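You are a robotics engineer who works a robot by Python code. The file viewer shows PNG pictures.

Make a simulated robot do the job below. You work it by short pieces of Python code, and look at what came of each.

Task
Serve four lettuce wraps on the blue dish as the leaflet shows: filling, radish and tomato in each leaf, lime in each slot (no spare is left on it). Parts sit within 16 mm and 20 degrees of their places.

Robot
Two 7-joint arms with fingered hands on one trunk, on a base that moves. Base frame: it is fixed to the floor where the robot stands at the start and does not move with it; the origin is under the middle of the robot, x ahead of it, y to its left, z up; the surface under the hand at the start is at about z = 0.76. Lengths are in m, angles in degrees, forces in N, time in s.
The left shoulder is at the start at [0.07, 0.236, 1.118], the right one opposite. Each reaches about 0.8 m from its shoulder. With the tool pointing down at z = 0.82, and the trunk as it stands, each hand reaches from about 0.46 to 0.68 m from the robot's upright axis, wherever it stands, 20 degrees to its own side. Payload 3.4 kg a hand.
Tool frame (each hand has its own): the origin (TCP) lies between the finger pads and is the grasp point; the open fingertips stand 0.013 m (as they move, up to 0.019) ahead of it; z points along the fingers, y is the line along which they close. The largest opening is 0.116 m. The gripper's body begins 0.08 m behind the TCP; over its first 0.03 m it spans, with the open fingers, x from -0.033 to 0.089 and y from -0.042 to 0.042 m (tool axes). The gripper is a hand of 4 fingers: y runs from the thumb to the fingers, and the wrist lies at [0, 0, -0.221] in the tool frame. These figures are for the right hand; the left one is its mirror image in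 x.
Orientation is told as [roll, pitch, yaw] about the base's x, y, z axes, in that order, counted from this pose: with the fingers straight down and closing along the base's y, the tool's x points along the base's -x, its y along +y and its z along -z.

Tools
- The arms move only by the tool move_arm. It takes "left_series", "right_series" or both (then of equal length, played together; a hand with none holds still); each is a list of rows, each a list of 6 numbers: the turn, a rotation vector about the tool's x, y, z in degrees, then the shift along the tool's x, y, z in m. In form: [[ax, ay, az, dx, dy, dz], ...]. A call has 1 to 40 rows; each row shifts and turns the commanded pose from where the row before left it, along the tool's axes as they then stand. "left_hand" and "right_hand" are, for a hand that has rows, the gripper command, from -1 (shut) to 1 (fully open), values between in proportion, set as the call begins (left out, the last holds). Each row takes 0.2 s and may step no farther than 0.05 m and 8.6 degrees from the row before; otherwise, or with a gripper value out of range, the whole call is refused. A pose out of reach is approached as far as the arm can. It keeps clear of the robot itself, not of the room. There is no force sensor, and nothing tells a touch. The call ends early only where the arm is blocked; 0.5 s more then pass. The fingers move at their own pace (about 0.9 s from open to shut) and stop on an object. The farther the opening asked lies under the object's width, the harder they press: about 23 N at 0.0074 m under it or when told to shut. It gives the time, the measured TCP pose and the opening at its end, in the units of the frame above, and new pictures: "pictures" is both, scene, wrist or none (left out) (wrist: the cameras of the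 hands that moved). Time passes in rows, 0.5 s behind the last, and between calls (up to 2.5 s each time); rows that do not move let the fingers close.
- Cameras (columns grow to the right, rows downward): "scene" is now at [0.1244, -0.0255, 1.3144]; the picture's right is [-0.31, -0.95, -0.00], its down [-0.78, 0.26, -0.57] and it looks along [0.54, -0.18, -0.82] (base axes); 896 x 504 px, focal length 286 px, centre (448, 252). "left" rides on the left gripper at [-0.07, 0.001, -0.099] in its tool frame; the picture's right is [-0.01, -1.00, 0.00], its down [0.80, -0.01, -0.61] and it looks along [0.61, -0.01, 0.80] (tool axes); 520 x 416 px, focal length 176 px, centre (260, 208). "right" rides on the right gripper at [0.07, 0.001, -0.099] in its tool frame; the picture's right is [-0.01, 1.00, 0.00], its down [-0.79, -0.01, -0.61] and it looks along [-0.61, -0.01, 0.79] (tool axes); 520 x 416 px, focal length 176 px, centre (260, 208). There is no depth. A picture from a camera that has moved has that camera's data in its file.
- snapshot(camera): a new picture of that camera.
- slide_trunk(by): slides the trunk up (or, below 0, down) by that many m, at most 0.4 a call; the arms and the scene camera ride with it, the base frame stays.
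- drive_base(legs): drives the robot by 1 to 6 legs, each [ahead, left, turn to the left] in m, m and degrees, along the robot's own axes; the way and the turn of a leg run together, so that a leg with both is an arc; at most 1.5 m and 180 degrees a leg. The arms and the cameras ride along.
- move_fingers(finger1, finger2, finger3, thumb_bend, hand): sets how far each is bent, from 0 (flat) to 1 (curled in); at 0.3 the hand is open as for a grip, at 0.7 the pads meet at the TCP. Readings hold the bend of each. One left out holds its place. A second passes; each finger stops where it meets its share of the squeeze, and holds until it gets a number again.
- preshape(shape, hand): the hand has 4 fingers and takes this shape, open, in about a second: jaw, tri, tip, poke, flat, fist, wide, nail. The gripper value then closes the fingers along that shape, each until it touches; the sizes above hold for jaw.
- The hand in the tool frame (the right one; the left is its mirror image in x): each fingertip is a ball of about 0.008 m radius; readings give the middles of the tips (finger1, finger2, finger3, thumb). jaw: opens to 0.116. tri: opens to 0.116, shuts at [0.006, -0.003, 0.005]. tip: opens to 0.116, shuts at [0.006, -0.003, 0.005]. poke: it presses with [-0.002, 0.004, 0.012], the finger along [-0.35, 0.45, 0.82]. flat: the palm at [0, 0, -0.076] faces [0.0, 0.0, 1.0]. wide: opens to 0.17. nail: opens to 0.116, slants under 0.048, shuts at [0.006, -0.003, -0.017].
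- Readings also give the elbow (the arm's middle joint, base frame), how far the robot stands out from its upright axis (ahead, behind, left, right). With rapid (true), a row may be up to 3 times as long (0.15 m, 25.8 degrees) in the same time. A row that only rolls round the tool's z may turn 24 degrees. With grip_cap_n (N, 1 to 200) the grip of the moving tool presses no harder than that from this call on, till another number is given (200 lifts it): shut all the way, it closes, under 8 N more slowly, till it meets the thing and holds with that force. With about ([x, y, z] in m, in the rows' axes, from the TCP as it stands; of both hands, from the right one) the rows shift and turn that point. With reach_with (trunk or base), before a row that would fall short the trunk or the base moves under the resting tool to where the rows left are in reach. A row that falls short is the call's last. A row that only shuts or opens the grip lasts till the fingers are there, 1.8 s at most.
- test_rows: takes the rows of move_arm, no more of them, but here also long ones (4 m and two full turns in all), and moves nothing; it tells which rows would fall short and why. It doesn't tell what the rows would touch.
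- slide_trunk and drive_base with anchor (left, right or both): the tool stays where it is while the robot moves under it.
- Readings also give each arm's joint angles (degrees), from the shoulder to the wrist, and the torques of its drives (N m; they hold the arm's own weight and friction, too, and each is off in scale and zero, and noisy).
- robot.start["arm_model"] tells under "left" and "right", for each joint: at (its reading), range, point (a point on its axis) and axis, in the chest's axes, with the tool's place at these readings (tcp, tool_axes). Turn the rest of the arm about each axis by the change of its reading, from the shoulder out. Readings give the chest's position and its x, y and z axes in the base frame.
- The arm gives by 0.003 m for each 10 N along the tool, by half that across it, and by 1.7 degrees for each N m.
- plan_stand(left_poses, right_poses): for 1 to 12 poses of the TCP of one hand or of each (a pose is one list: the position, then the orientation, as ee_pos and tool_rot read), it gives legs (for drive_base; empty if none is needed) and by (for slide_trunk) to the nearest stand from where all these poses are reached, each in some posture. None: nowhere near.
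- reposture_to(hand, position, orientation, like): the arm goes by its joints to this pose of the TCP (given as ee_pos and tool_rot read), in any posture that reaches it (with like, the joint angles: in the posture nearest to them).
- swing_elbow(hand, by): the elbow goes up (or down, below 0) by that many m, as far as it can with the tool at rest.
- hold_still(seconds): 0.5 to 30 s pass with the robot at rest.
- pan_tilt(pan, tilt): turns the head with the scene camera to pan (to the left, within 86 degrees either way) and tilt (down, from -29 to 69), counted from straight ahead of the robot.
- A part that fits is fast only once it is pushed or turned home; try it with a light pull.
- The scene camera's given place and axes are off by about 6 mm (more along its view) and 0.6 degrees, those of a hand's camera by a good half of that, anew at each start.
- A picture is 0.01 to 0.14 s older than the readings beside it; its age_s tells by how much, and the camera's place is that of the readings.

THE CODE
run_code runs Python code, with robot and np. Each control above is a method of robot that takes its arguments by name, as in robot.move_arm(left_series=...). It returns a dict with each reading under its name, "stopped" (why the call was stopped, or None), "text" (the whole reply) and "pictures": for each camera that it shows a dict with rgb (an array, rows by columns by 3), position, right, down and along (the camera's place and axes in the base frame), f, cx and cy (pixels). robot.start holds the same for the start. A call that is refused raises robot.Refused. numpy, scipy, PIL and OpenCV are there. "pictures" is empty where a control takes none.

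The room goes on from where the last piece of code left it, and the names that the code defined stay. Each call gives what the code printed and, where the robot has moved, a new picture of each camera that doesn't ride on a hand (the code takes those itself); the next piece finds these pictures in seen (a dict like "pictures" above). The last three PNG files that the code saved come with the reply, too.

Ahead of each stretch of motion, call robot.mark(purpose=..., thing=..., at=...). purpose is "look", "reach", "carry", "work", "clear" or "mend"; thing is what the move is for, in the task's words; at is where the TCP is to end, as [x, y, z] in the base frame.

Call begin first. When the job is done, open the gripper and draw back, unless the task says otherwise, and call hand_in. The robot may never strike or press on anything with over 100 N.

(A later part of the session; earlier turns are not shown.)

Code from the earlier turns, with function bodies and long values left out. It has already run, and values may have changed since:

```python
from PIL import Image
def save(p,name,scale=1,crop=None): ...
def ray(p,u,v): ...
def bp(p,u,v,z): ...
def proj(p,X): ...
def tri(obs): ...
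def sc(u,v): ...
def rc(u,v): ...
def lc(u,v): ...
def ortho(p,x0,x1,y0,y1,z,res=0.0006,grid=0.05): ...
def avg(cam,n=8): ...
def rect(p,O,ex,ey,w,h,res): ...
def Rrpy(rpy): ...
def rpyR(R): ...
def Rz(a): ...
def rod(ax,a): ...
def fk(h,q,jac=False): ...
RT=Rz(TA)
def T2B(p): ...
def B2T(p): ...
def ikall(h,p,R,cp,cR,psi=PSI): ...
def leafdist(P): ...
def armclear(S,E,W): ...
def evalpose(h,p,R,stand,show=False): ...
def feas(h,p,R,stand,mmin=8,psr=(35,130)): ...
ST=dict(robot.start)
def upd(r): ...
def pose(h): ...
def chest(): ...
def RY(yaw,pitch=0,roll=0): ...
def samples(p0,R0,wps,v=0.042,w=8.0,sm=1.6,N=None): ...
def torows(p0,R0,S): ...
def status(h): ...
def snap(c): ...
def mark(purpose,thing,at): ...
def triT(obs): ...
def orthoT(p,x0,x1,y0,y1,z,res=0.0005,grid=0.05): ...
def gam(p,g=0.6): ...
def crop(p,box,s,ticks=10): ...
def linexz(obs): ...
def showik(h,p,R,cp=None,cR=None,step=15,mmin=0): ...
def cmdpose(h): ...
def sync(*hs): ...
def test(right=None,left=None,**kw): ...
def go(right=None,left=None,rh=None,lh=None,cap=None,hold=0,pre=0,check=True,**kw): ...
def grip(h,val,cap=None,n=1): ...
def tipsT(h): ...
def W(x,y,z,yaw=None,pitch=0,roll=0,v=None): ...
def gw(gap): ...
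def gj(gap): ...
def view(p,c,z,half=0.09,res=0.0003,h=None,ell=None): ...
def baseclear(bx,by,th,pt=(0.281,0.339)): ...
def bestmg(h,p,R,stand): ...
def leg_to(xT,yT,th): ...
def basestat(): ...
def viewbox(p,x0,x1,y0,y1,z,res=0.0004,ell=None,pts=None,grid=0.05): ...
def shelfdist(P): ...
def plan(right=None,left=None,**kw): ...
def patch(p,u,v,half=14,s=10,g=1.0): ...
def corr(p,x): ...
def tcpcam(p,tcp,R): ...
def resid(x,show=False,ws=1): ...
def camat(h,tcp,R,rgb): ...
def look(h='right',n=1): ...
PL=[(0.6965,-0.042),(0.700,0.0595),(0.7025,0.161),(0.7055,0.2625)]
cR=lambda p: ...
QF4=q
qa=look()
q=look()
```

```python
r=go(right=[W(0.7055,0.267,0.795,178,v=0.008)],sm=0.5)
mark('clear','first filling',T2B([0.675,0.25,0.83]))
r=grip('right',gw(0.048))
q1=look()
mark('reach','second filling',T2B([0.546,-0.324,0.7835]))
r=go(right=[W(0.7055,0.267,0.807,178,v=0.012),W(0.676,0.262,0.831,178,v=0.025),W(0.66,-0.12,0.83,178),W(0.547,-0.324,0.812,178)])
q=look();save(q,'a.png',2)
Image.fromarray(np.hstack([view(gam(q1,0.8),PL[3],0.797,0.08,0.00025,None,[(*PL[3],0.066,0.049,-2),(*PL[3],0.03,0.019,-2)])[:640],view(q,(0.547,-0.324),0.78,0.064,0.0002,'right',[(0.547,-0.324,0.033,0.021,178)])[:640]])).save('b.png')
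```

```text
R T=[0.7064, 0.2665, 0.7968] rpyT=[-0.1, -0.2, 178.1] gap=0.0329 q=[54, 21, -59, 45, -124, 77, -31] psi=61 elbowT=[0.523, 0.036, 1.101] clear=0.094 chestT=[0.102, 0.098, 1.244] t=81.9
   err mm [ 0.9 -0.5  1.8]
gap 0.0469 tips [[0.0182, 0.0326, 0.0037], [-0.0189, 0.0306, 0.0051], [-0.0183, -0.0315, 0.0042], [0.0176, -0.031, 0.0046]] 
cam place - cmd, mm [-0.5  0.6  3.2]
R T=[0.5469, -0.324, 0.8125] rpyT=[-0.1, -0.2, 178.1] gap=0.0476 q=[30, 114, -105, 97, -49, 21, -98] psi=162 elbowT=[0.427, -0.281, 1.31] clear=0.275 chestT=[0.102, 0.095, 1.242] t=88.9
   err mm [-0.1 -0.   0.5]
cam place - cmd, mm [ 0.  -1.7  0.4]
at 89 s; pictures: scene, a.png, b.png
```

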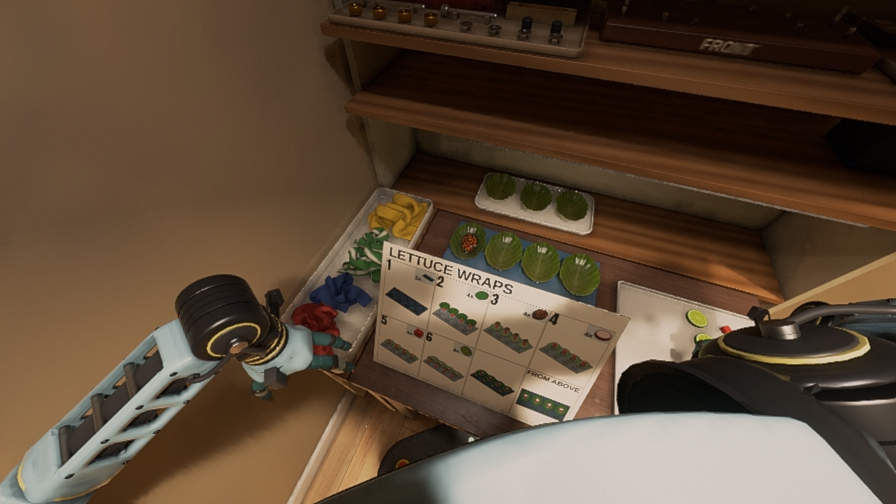

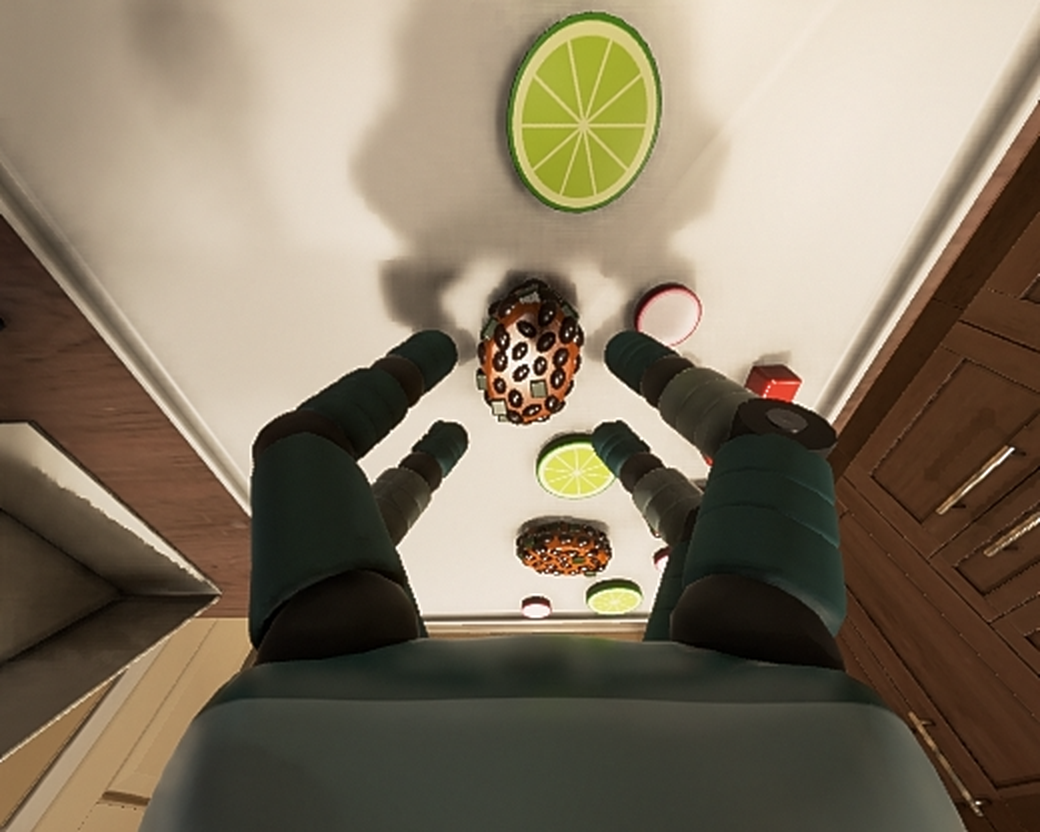

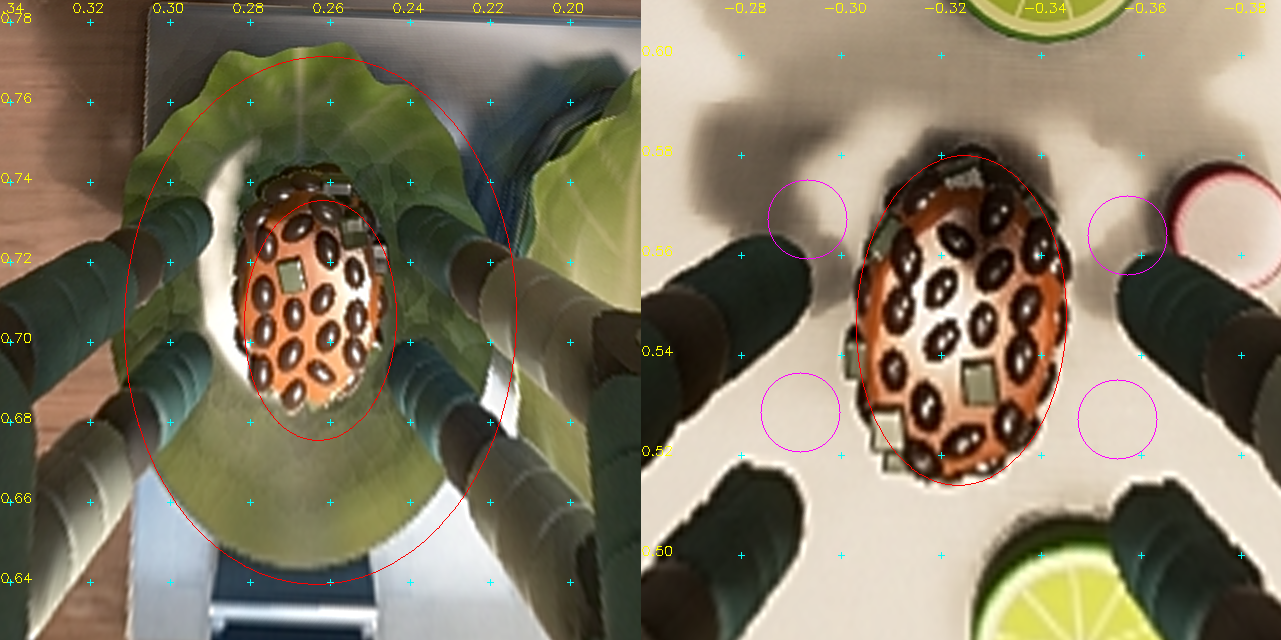

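```python
PL=[(0.6975,-0.041),(0.701,0.0610),(0.7035,0.163),(0.7065,0.266)]
def place_fill(i,name,via):
    x,y=PL[i]
    mark('carry',name,T2B([x,y,0.7975]))
    go(right=via+[W(0.675,y-0.02,0.831,178),W(0.684,y,0.82,178,v=0.02),W(x-0.001,y,0.806,178,v=0.018),W(x-0.001,y,0.7975,178,v=0.008)])
    return look()
r=go(right=[W(0.547,-0.3235,0.7835,174,v=0.014)])
r=grip('right',-1,cap=5)
q=place_fill(2,'second filling',[W(0.547,-0.3235,0.80,174,v=0.012),W(0.57,-0.30,0.825,175,v=0.025),W(0.66,-0.13,0.833,178)])
save(q,'a.png',2)
Image.fromarray(view(gam(q,0.8),PL[2],0.80,0.08,0.00025,None,[(*PL[2],0.066,0.049,-2),(*PL[2],0.03,0.019,-2)])).save('b.png')
```

```text
R T=[0.5481, -0.3234, 0.7846] rpyT=[-0.1, 0.1, 174.2] gap=0.0476 q=[30, 108, -108, 93, -46, 18, -96] psi=164 elbowT=[0.441, -0.28, 1.288] clear=0.271 chestT=[0.102, 0.095, 1.242] t=90.3
   err mm [1.1 0.1 1.1]
gap 0.0335 tips [[0.0194, 0.0237, 0.0045], [-0.0188, 0.0234, 0.0043], [-0.0194, -0.0247, 0.005], [0.0188, -0.023, 0.0043]] 
R T=[0.7025, 0.1643, 0.7982] rpyT=[0.0, 0.2, 177.8] gap=0.0002 q=[41, 42, -52, 72, -123, 79, -29] psi=67 elbowT=[0.525, -0.079, 1.091] clear=0.093 chestT=[0.102, 0.097, 1.244] t=96.5
   err mm [0.  1.3 0.7]
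cam place - cmd, mm [-1.1 -0.9 -0.7]
at 96 s; pictures: scene, a.png, b.png
```

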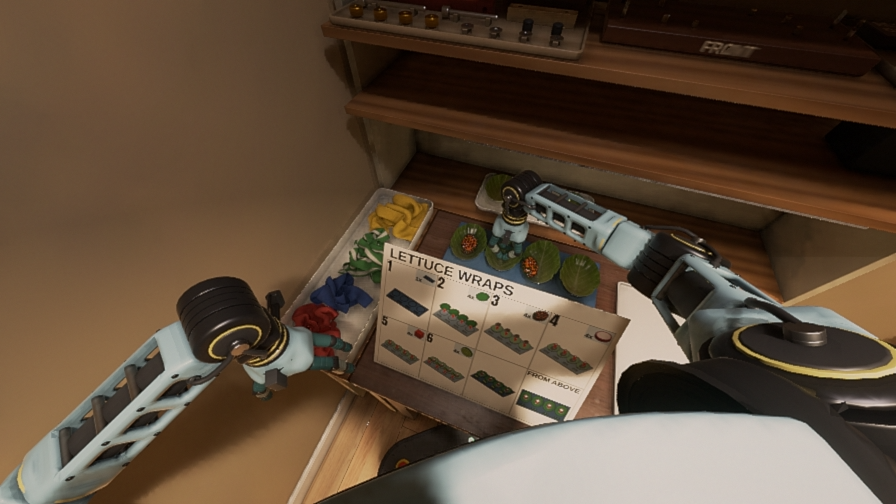

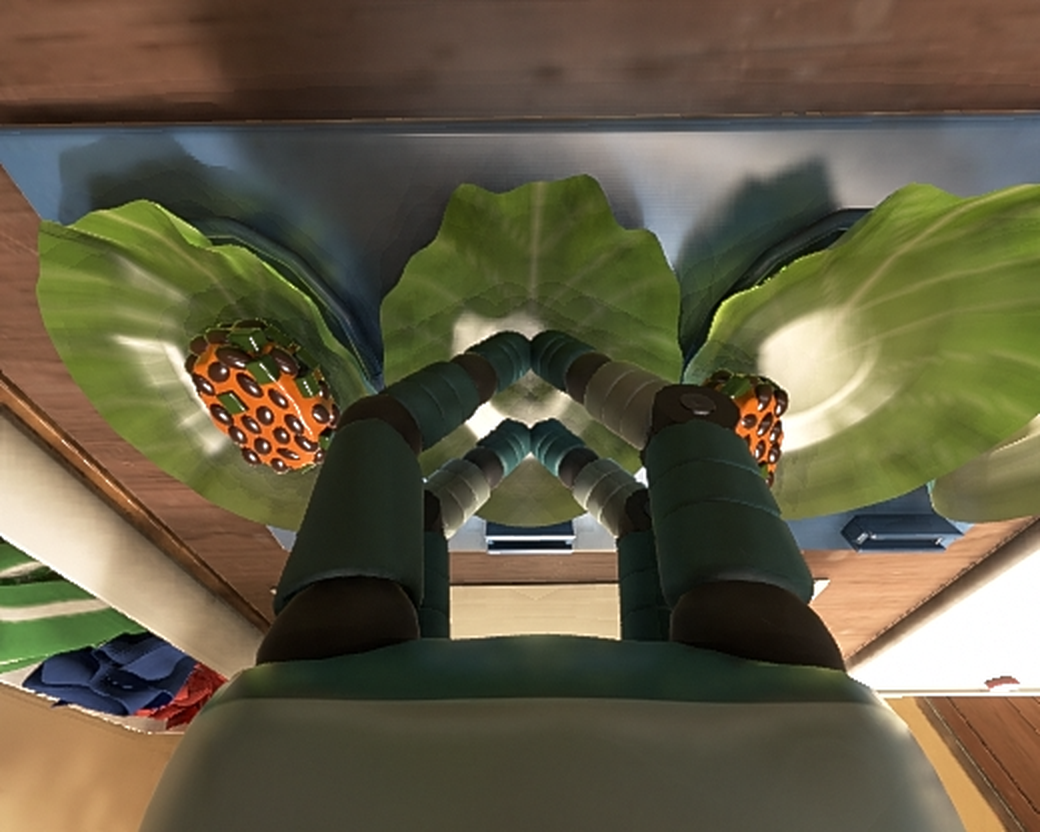

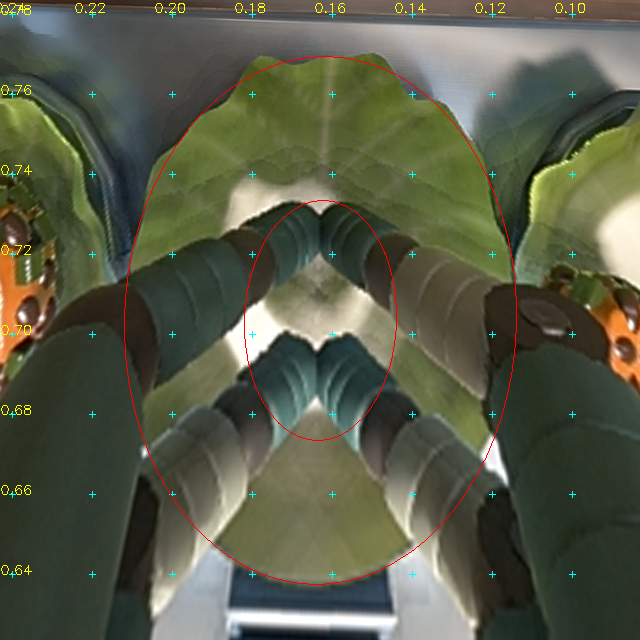

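```python
QD=q
mark('mend','second filling',T2B([0.68,0.09,0.80]))
r=go(right=[W(0.7025,0.163,0.807,178,v=0.014),W(0.675,0.155,0.832,178,v=0.025),W(0.672,0.085,0.835,178)],rh=gw(0.056))
q=look();save(q,'a.png',2)
S6=avg('scene',4)
Image.fromarray(np.hstack([view(gam(p,0.8),(0.69,0.07),0.80,0.08,0.00025,None,[(*PL[1],0.066,0.049,-2)]) for p in (q,QD)])).save('b.png')
```

```text
R T=[0.6726, 0.0857, 0.8354] rpyT=[0.0, 0.2, 177.8] gap=0.0558 q=[30, 62, -48, 95, -116, 79, -24] psi=80 elbowT=[0.517, -0.169, 1.129] clear=0.133 chestT=[0.102, 0.097, 1.244] t=98.8
   err mm [0.6 0.7 0.4]
cam place - cmd, mm [-0.3  1.7  0.6]
at 99 s; pictures: scene, a.png, b.png
```

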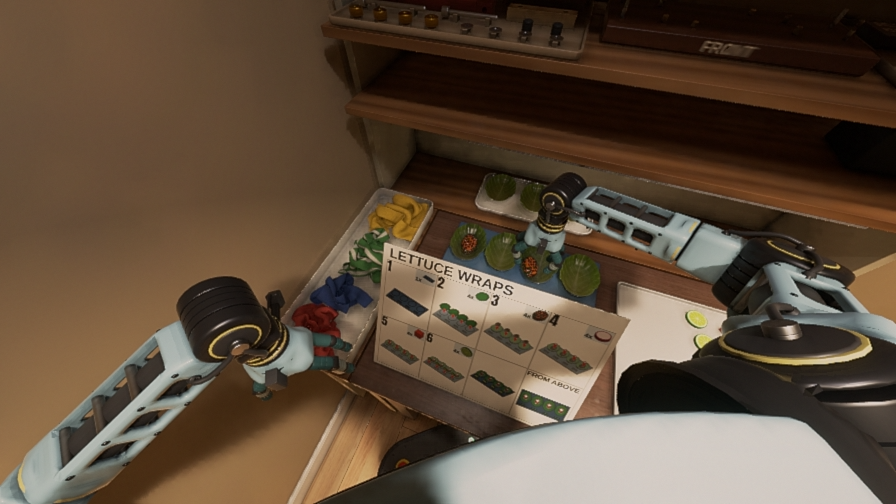

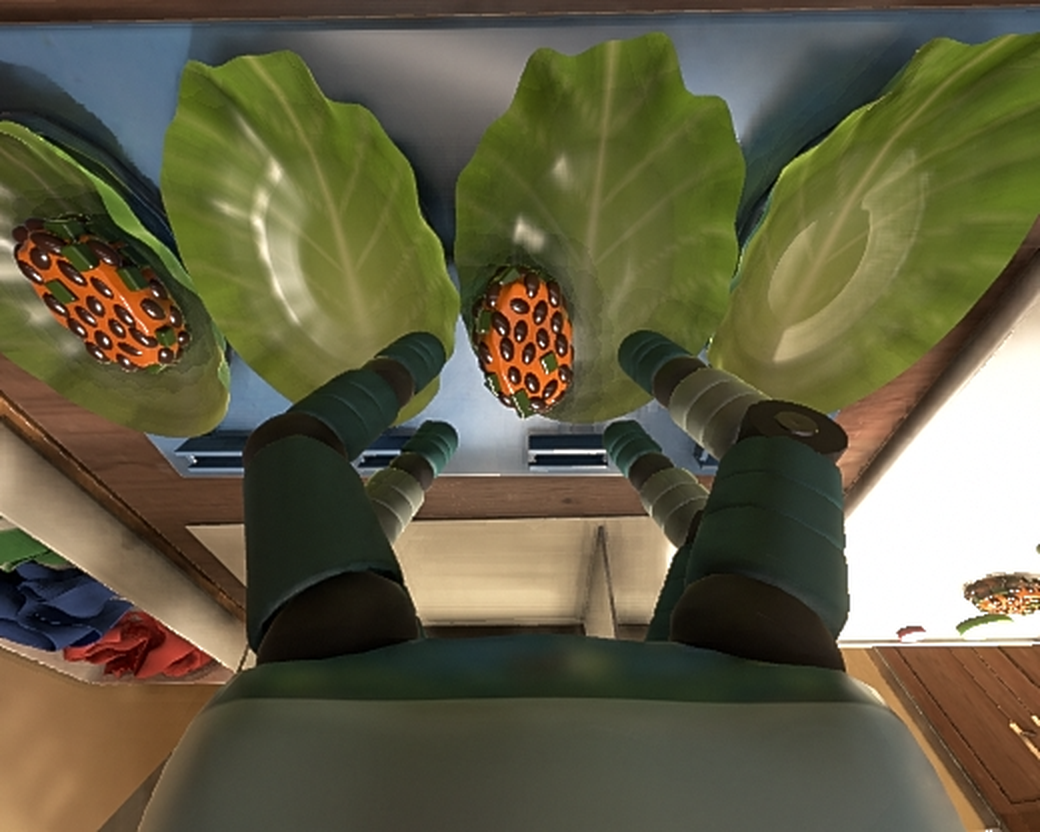

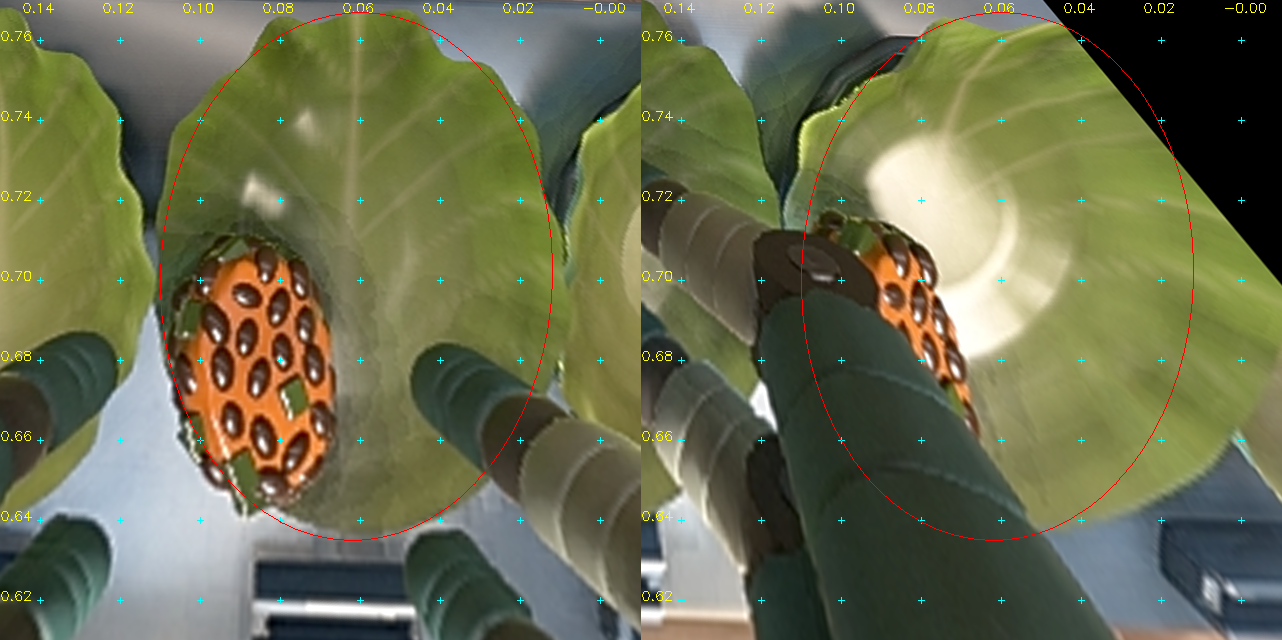

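```python
QH=q
Image.fromarray(np.hstack([crop(gam(QH,0.8),(220,120,310,220),10,5),crop(gam(QD,0.8),(335,160,410,260),10,5)])).save('a.png')
Image.fromarray(crop(gam(S6,0.7),(500,225,580,295),12,10)).save('b.png')
Image.fromarray(np.hstack([crop(gam(QH,0.8),(0,95,110,195),8,5),crop(gam(QD,0.8),(85,145,185,245),8,5)])).save('c.png')
```

```text
at 99 s; pictures: a.png, b.png, c.png
```

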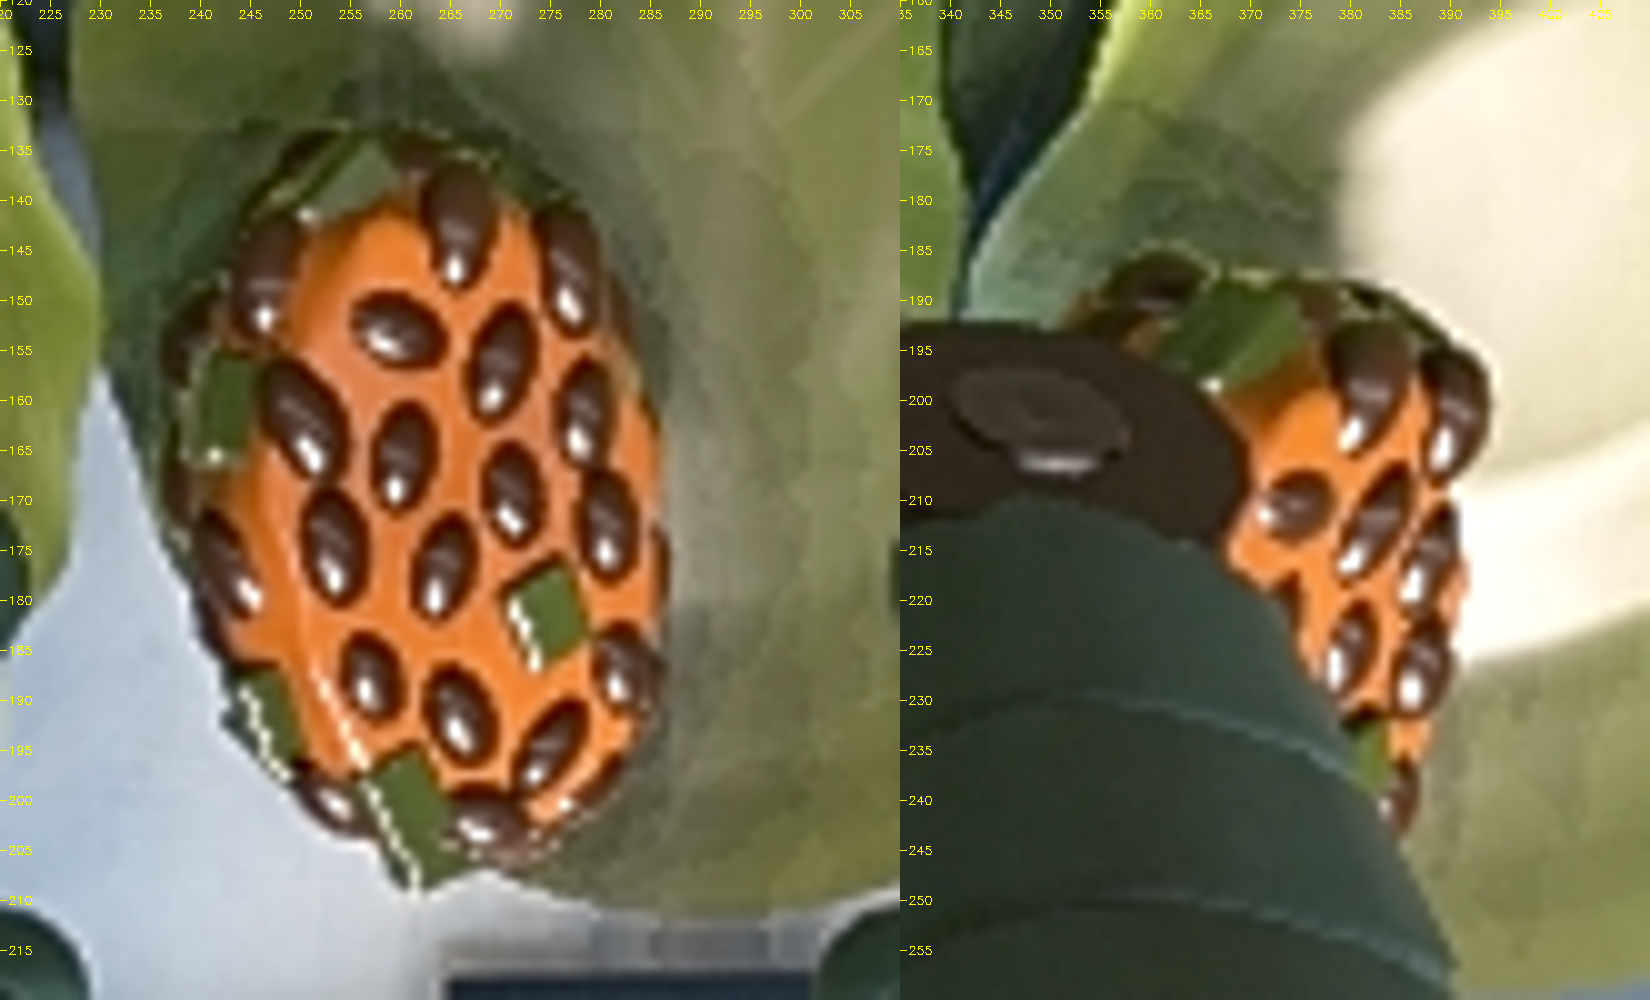

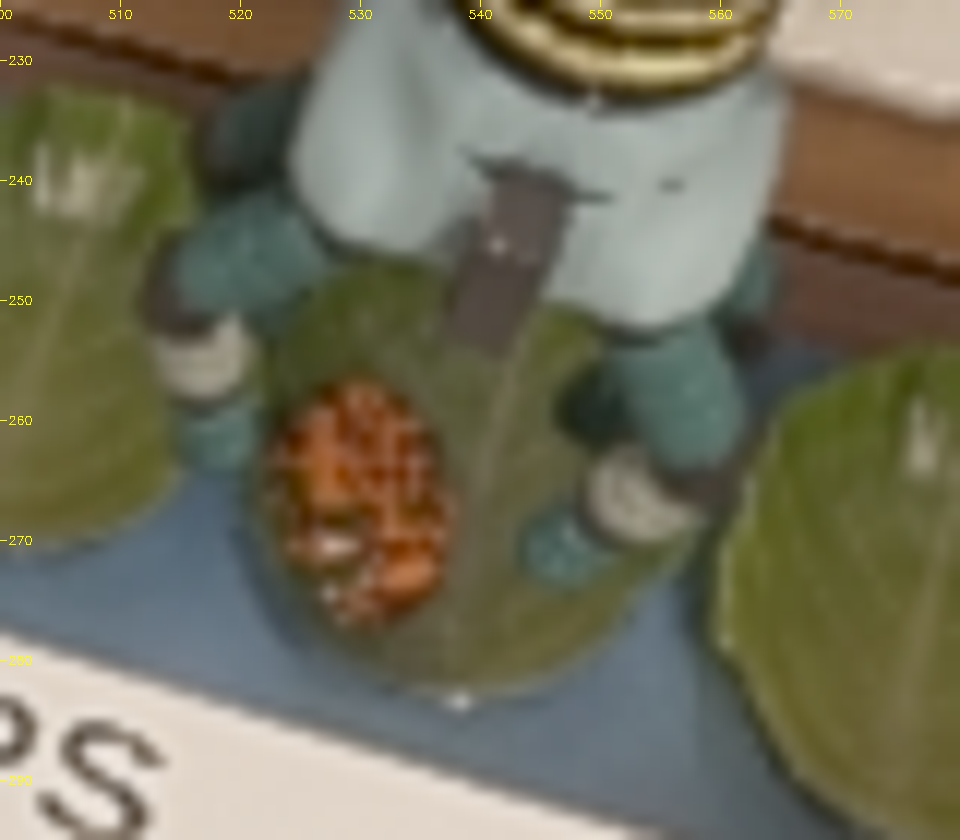

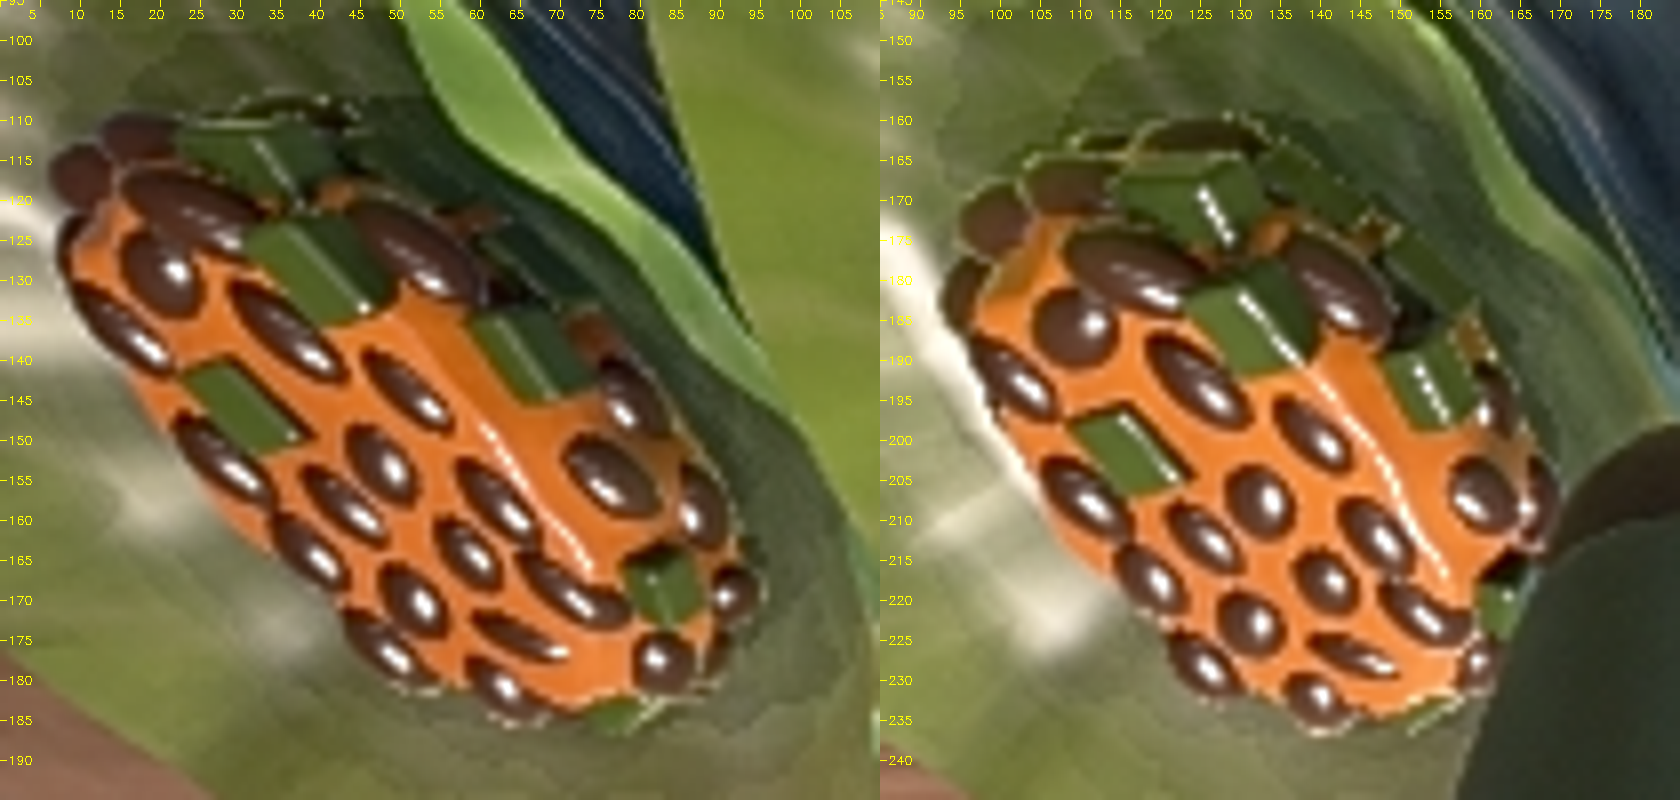

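```python
def tripts(pa,pb,prs):
    X=[]
    for a,b in prs:
        x,e=triT([(pa,*a),(pb,*b)]);X.append(x);print(x,e)
    X=np.array(X);c=X.mean(0);n=np.linalg.svd(X-c)[2][2];print('mean',c.round(4),'normal',(n*np.sign(n[2])).round(3));return X
XD=tripts(QH,QD,[((259.8,153),(374.5,210.5)),((265.7,142),(381.8,198.5)),((270,156.3),(382.5,212)),((271.2,169.5),(380.3,225.3)),((280.7,172.5),(387.3,226.7)),((278.3,161.2),(388,216.2)),((276.8,146.8),(390.5,202)),((275.5,175.5),(382,231.5))])
X4=tripts(QH,QD,[((30.5,146.3),(116,201.2)),((47.7,153),(132.3,207.8)),((43,158.2),(125.3,212.3)),((51.5,170),(131.2,223)),((20,129),(109.3,185.8)),((62,157.5),(147,212)),((28,152.5),(111,207.3)),((35.8,136.5),(124.7,192.7))])
Image.fromarray(np.hstack([view(QF4,(0.6135,-0.4285),0.7855,0.04,0.0001)[:800],view(gam(QH,0.8),(0.678,0.085),0.803,0.04,0.0001)[:800]])).save('a.png')
```

```text
[0.6971 0.0883 0.8015] [[0.2, -0.4], [-0.3, 0.4]]
[0.704  0.0834 0.797 ] [[0.2, -0.5], [-0.4, 0.5]]
[0.6935 0.0803 0.7993] [[0.3, -0.6], [-0.4, 0.6]]
[0.6835 0.0796 0.8022] [[0.2, -0.4], [-0.3, 0.4]]
[0.6793 0.0715 0.7998] [[0.2, -0.4], [-0.3, 0.4]]
[0.6885 0.0736 0.7981] [[0.2, -0.3], [-0.3, 0.3]]
[0.6995 0.0748 0.7954] [[0.2, -0.5], [-0.4, 0.5]]
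[0.6778 0.0762 0.8027] [[-0.0, 0.1], [0.0, -0.1]]
mean [0.6904 0.0785 0.7995] normal [ 0.279 -0.367  0.887]
[0.706  0.2722 0.7918] [[-0.0, 0.0], [0.0, -0.0]]
[0.7002 0.2626 0.7922] [[-0.4, 0.2], [0.3, -0.3]]
[0.696  0.2702 0.792 ] [[-0.4, 0.2], [0.3, -0.3]]
[0.6856 0.2703 0.7927] [[-0.4, 0.2], [0.3, -0.3]]
[0.7188 0.2701 0.7914] [[-0.3, 0.2], [0.2, -0.2]]
[0.6962 0.2529 0.7928] [[-0.3, 0.2], [0.3, -0.3]]
[0.7012 0.2782 0.7923] [[-0.3, 0.2], [0.3, -0.3]]
[0.7131 0.262  0.7918] [[-0.2, 0.2], [0.2, -0.2]]
mean [0.7021 0.2673 0.7921] normal [0.039 0.018 0.999]
at 99 s; pictures: a.png
```

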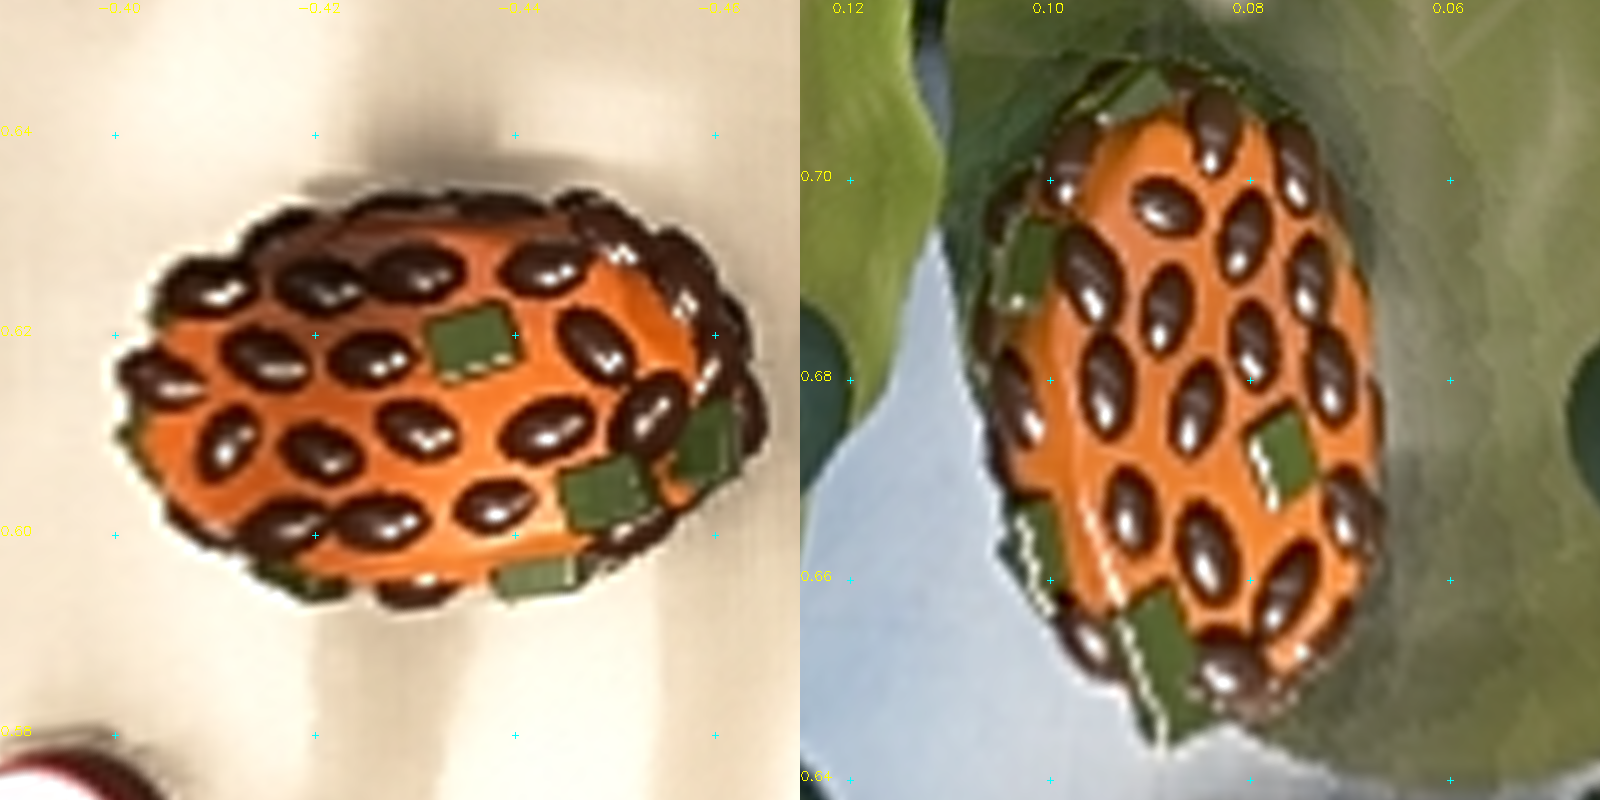

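```python
def pose_from_left(Lf,Ln,roll,half):
    Lf,Ln=np.array(Lf),np.array(Ln);x=(Lf-Ln)/np.linalg.norm(Lf-Ln)
    y=np.cross([0,0,-1.],x);y/=np.linalg.norm(y);z=np.cross(x,y);a=np.radians(roll)
    y,z=y*np.cos(a)+z*np.sin(a),z*np.cos(a)-y*np.sin(a)
    p=(Lf+Ln)/2+half*y-0.0045*z;R=np.stack([x,y,z],1)
    print('TCP',p.round(4),'R tips',(Lf+2*half*y).round(4),(Ln+2*half*y).round(4),rpyR(R).round(1));return T2B(p),RT@R
PA=pose_from_left([0.6850,0.1130,0.8105],[0.6498,0.0995,0.8178],11,0.025)
pre=(PA[0]-0.012*PA[1][:,2]+T2B([0,0.002,0]),PA[1])
mark('mend','second filling',PA[0])
r=go(right=[pre+(0.02,),PA+(0.008,)],rh=gw(0.034),hold=1)
print(tipsT('right'))
q=look();save(gam(q,0.8),'a.png',2)
```

```text
TCP [0.6764 0.0825 0.8138] R tips [0.7009 0.0665 0.8011] [0.6657 0.053  0.8084] [ -11.  -11. -159.]
Traceback (most recent call last):
  File "code50", line 11, in <module>
    r=go(right=[pre+(0.02,),PA+(0.008,)],rh=gw(0.034),hold=1)
  File "code19", line 14, in go
    a,end=plan(right,left,**kw)
          ~~~~^^^^^^^^^^^^^^^^^
  File "code30", line 12, in plan
    if a<0.058 or b<0.07: raise RuntimeError('wrist near shelf %.3f / leaflet %.3f'%(a,b))
                          ^^^^^^^^^^^^^^^^^^^^^^^^^^^^^^^^^^^^^^^^^^^^^^^^^^^^^^^^^^^^^^^^
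RuntimeError: wrist near shelf 0.038 / leaflet 0.205
at 99 s; pictures: none, as the robot has not moved
```

```python
PA=pose_from_left([0.6845,0.1135,0.8110],[0.6485,0.1015,0.8130],7,0.025)
mark('mend','second filling',PA[0])
r=go(right=[PA+(0.007,)],rh=gw(0.034),hold=1)
print(tipsT('right'))
q=look();save(gam(q,0.8),'a.png',2)
```

```text
TCP [0.6746 0.0835 0.8134] R tips [0.6999 0.0663 0.8049] [0.6639 0.0543 0.8069] [  -7.    -3.  -161.6]
R T=[0.6753, 0.0837, 0.8136] rpyT=[-7.1, -3.2, -161.7] gap=0.0330 q=[29, 62, -48, 88, -107, 73, -53] psi=82 elbowT=[0.517, -0.173, 1.124] clear=0.135 chestT=[0.102, 0.097, 1.244] t=100.4
   err mm [0.7 0.2 0.2]
[[0.7005 0.0673 0.8052]
 [0.6646 0.0554 0.8062]
 [0.6497 0.1013 0.8131]
 [0.684  0.1141 0.8106]]
cam place - cmd, mm [ 0.5 -0.9 -0.2]
at 100 s; pictures: scene, a.png
```

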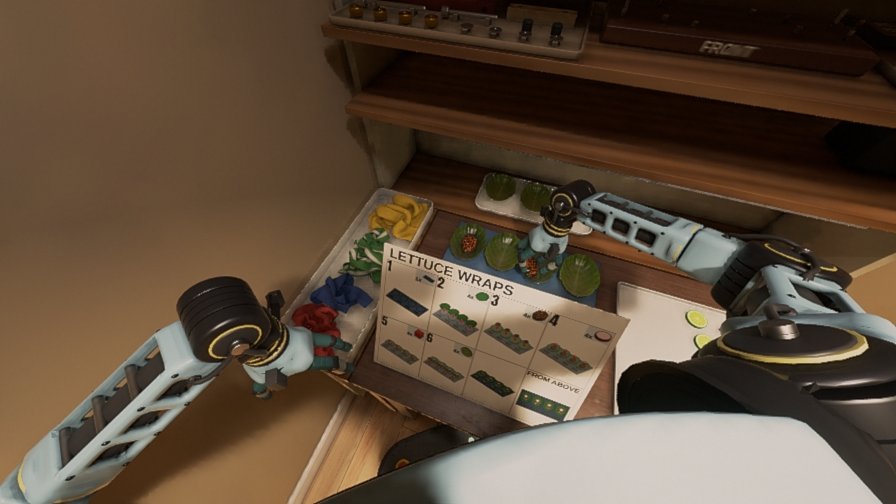

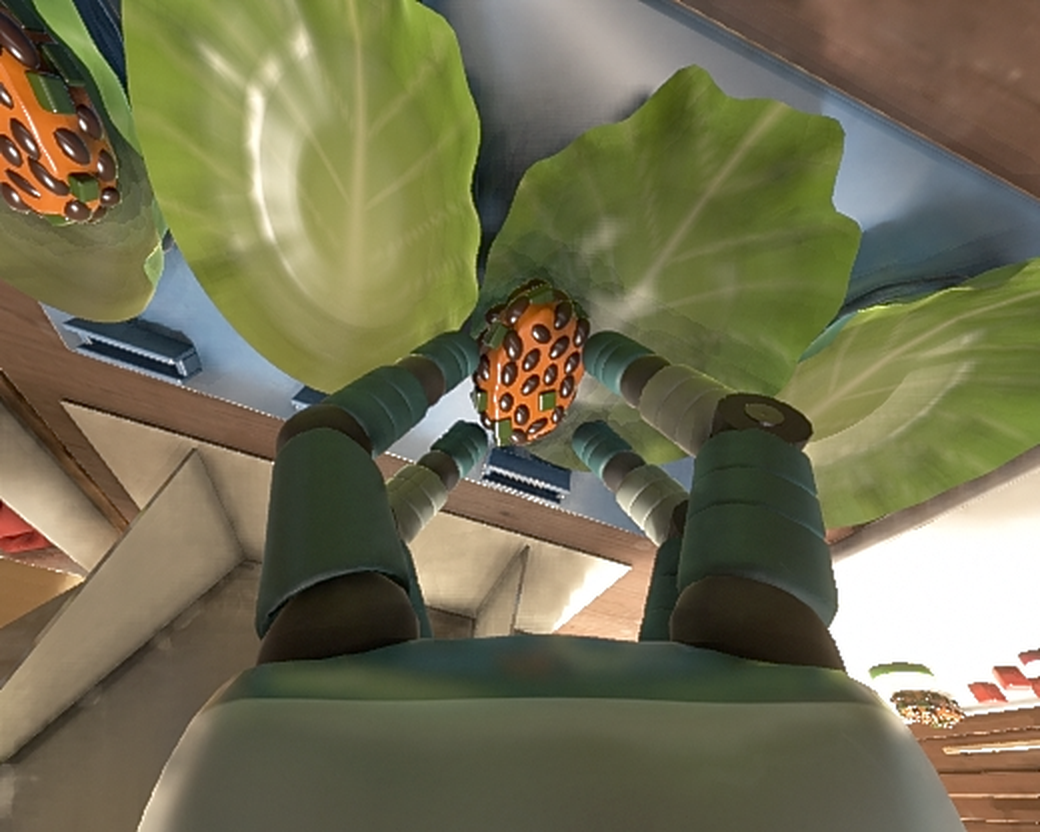

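```python
PB=pose_from_left([0.6965,0.1000,0.8035],[0.6598,0.0905,0.8045],4,0.025)
r=go(right=[PB+(0.006,)],sm=1)
q=look();save(gam(q,0.8),'a.png',2)
Image.fromarray(view(gam(q,0.8),(0.69,0.07),0.798,0.08,0.00025,'right',[(*PL[1],0.066,0.049,-2),(*PL[1],0.03,0.018,-2)])).save('b.png')
```

```text
TCP [0.6845 0.0708 0.8067] R tips [0.7089 0.0517 0.8   ] [0.6722 0.0422 0.801 ] [  -4.    -1.5 -165.5]
R T=[0.6835, 0.0721, 0.8067] rpyT=[-4.1, -1.7, -165.3] gap=0.0337 q=[29, 62, -49, 87, -110, 72, -49] psi=84 elbowT=[0.52, -0.172, 1.126] clear=0.136 chestT=[0.102, 0.097, 1.244] t=101.5
   err mm [-1.1  1.3 -0. ]
cam place - cmd, mm [-1.2  0.2 -2.1]
at 102 s; pictures: scene, a.png, b.png
```

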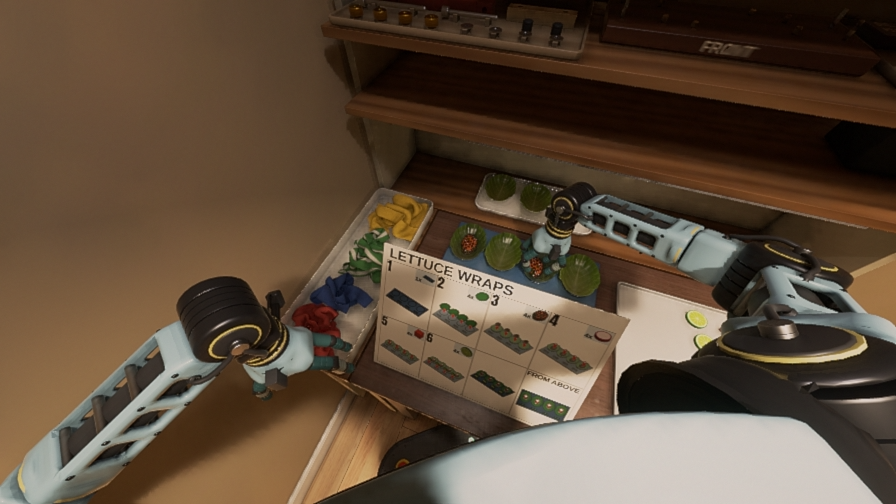

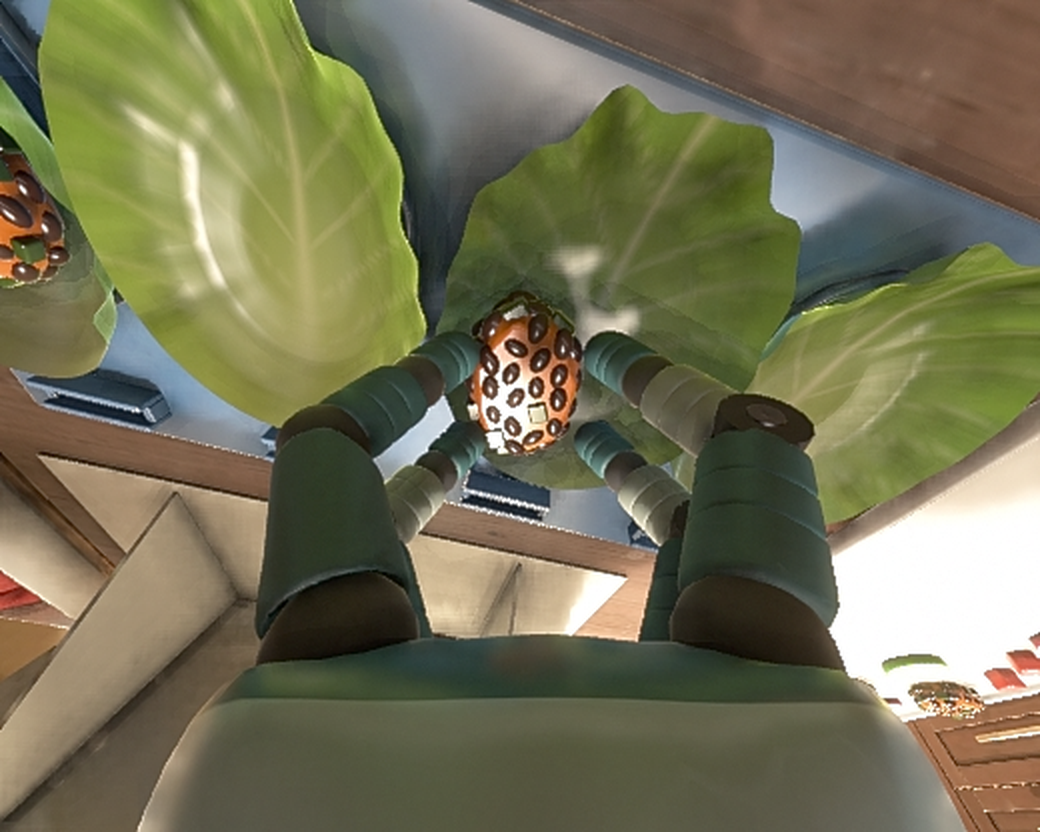

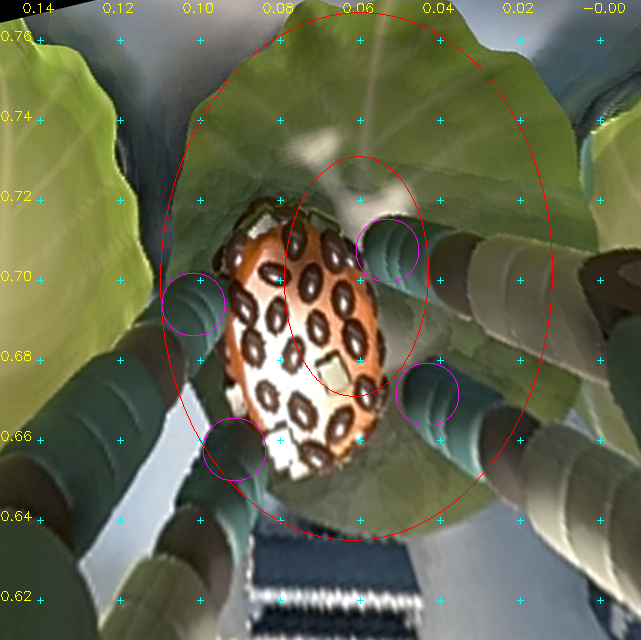

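```python
PC=pose_from_left([0.7110,0.0880,0.7945],[0.6735,0.0830,0.7960],0,0.025)
r=go(right=[PC+(0.006,)],sm=1)
q=look();save(gam(q,0.8),'a.png',2)
Image.fromarray(view(gam(q,0.8),(0.70,0.06),0.795,0.08,0.00025,'right',[(*PL[1],0.066,0.049,-2),(*PL[1],0.03,0.018,-2)])).save('b.png')
```

```text
TCP [0.6957 0.0607 0.7997] R tips [0.7176 0.0384 0.7945] [0.6801 0.0334 0.796 ] [   0.    -2.3 -172.4]
R T=[0.6979, 0.0614, 0.7994] rpyT=[-0.1, -2.4, -172.4] gap=0.0334 q=[31, 60, -50, 83, -113, 75, -43] psi=82 elbowT=[0.52, -0.16, 1.121] clear=0.132 chestT=[0.102, 0.097, 1.244] t=102.9
   err mm [ 2.1  0.6 -0.3]
cam place - cmd, mm [ 0.1  1.  -1.7]
at 103 s; pictures: scene, a.png, b.png
```

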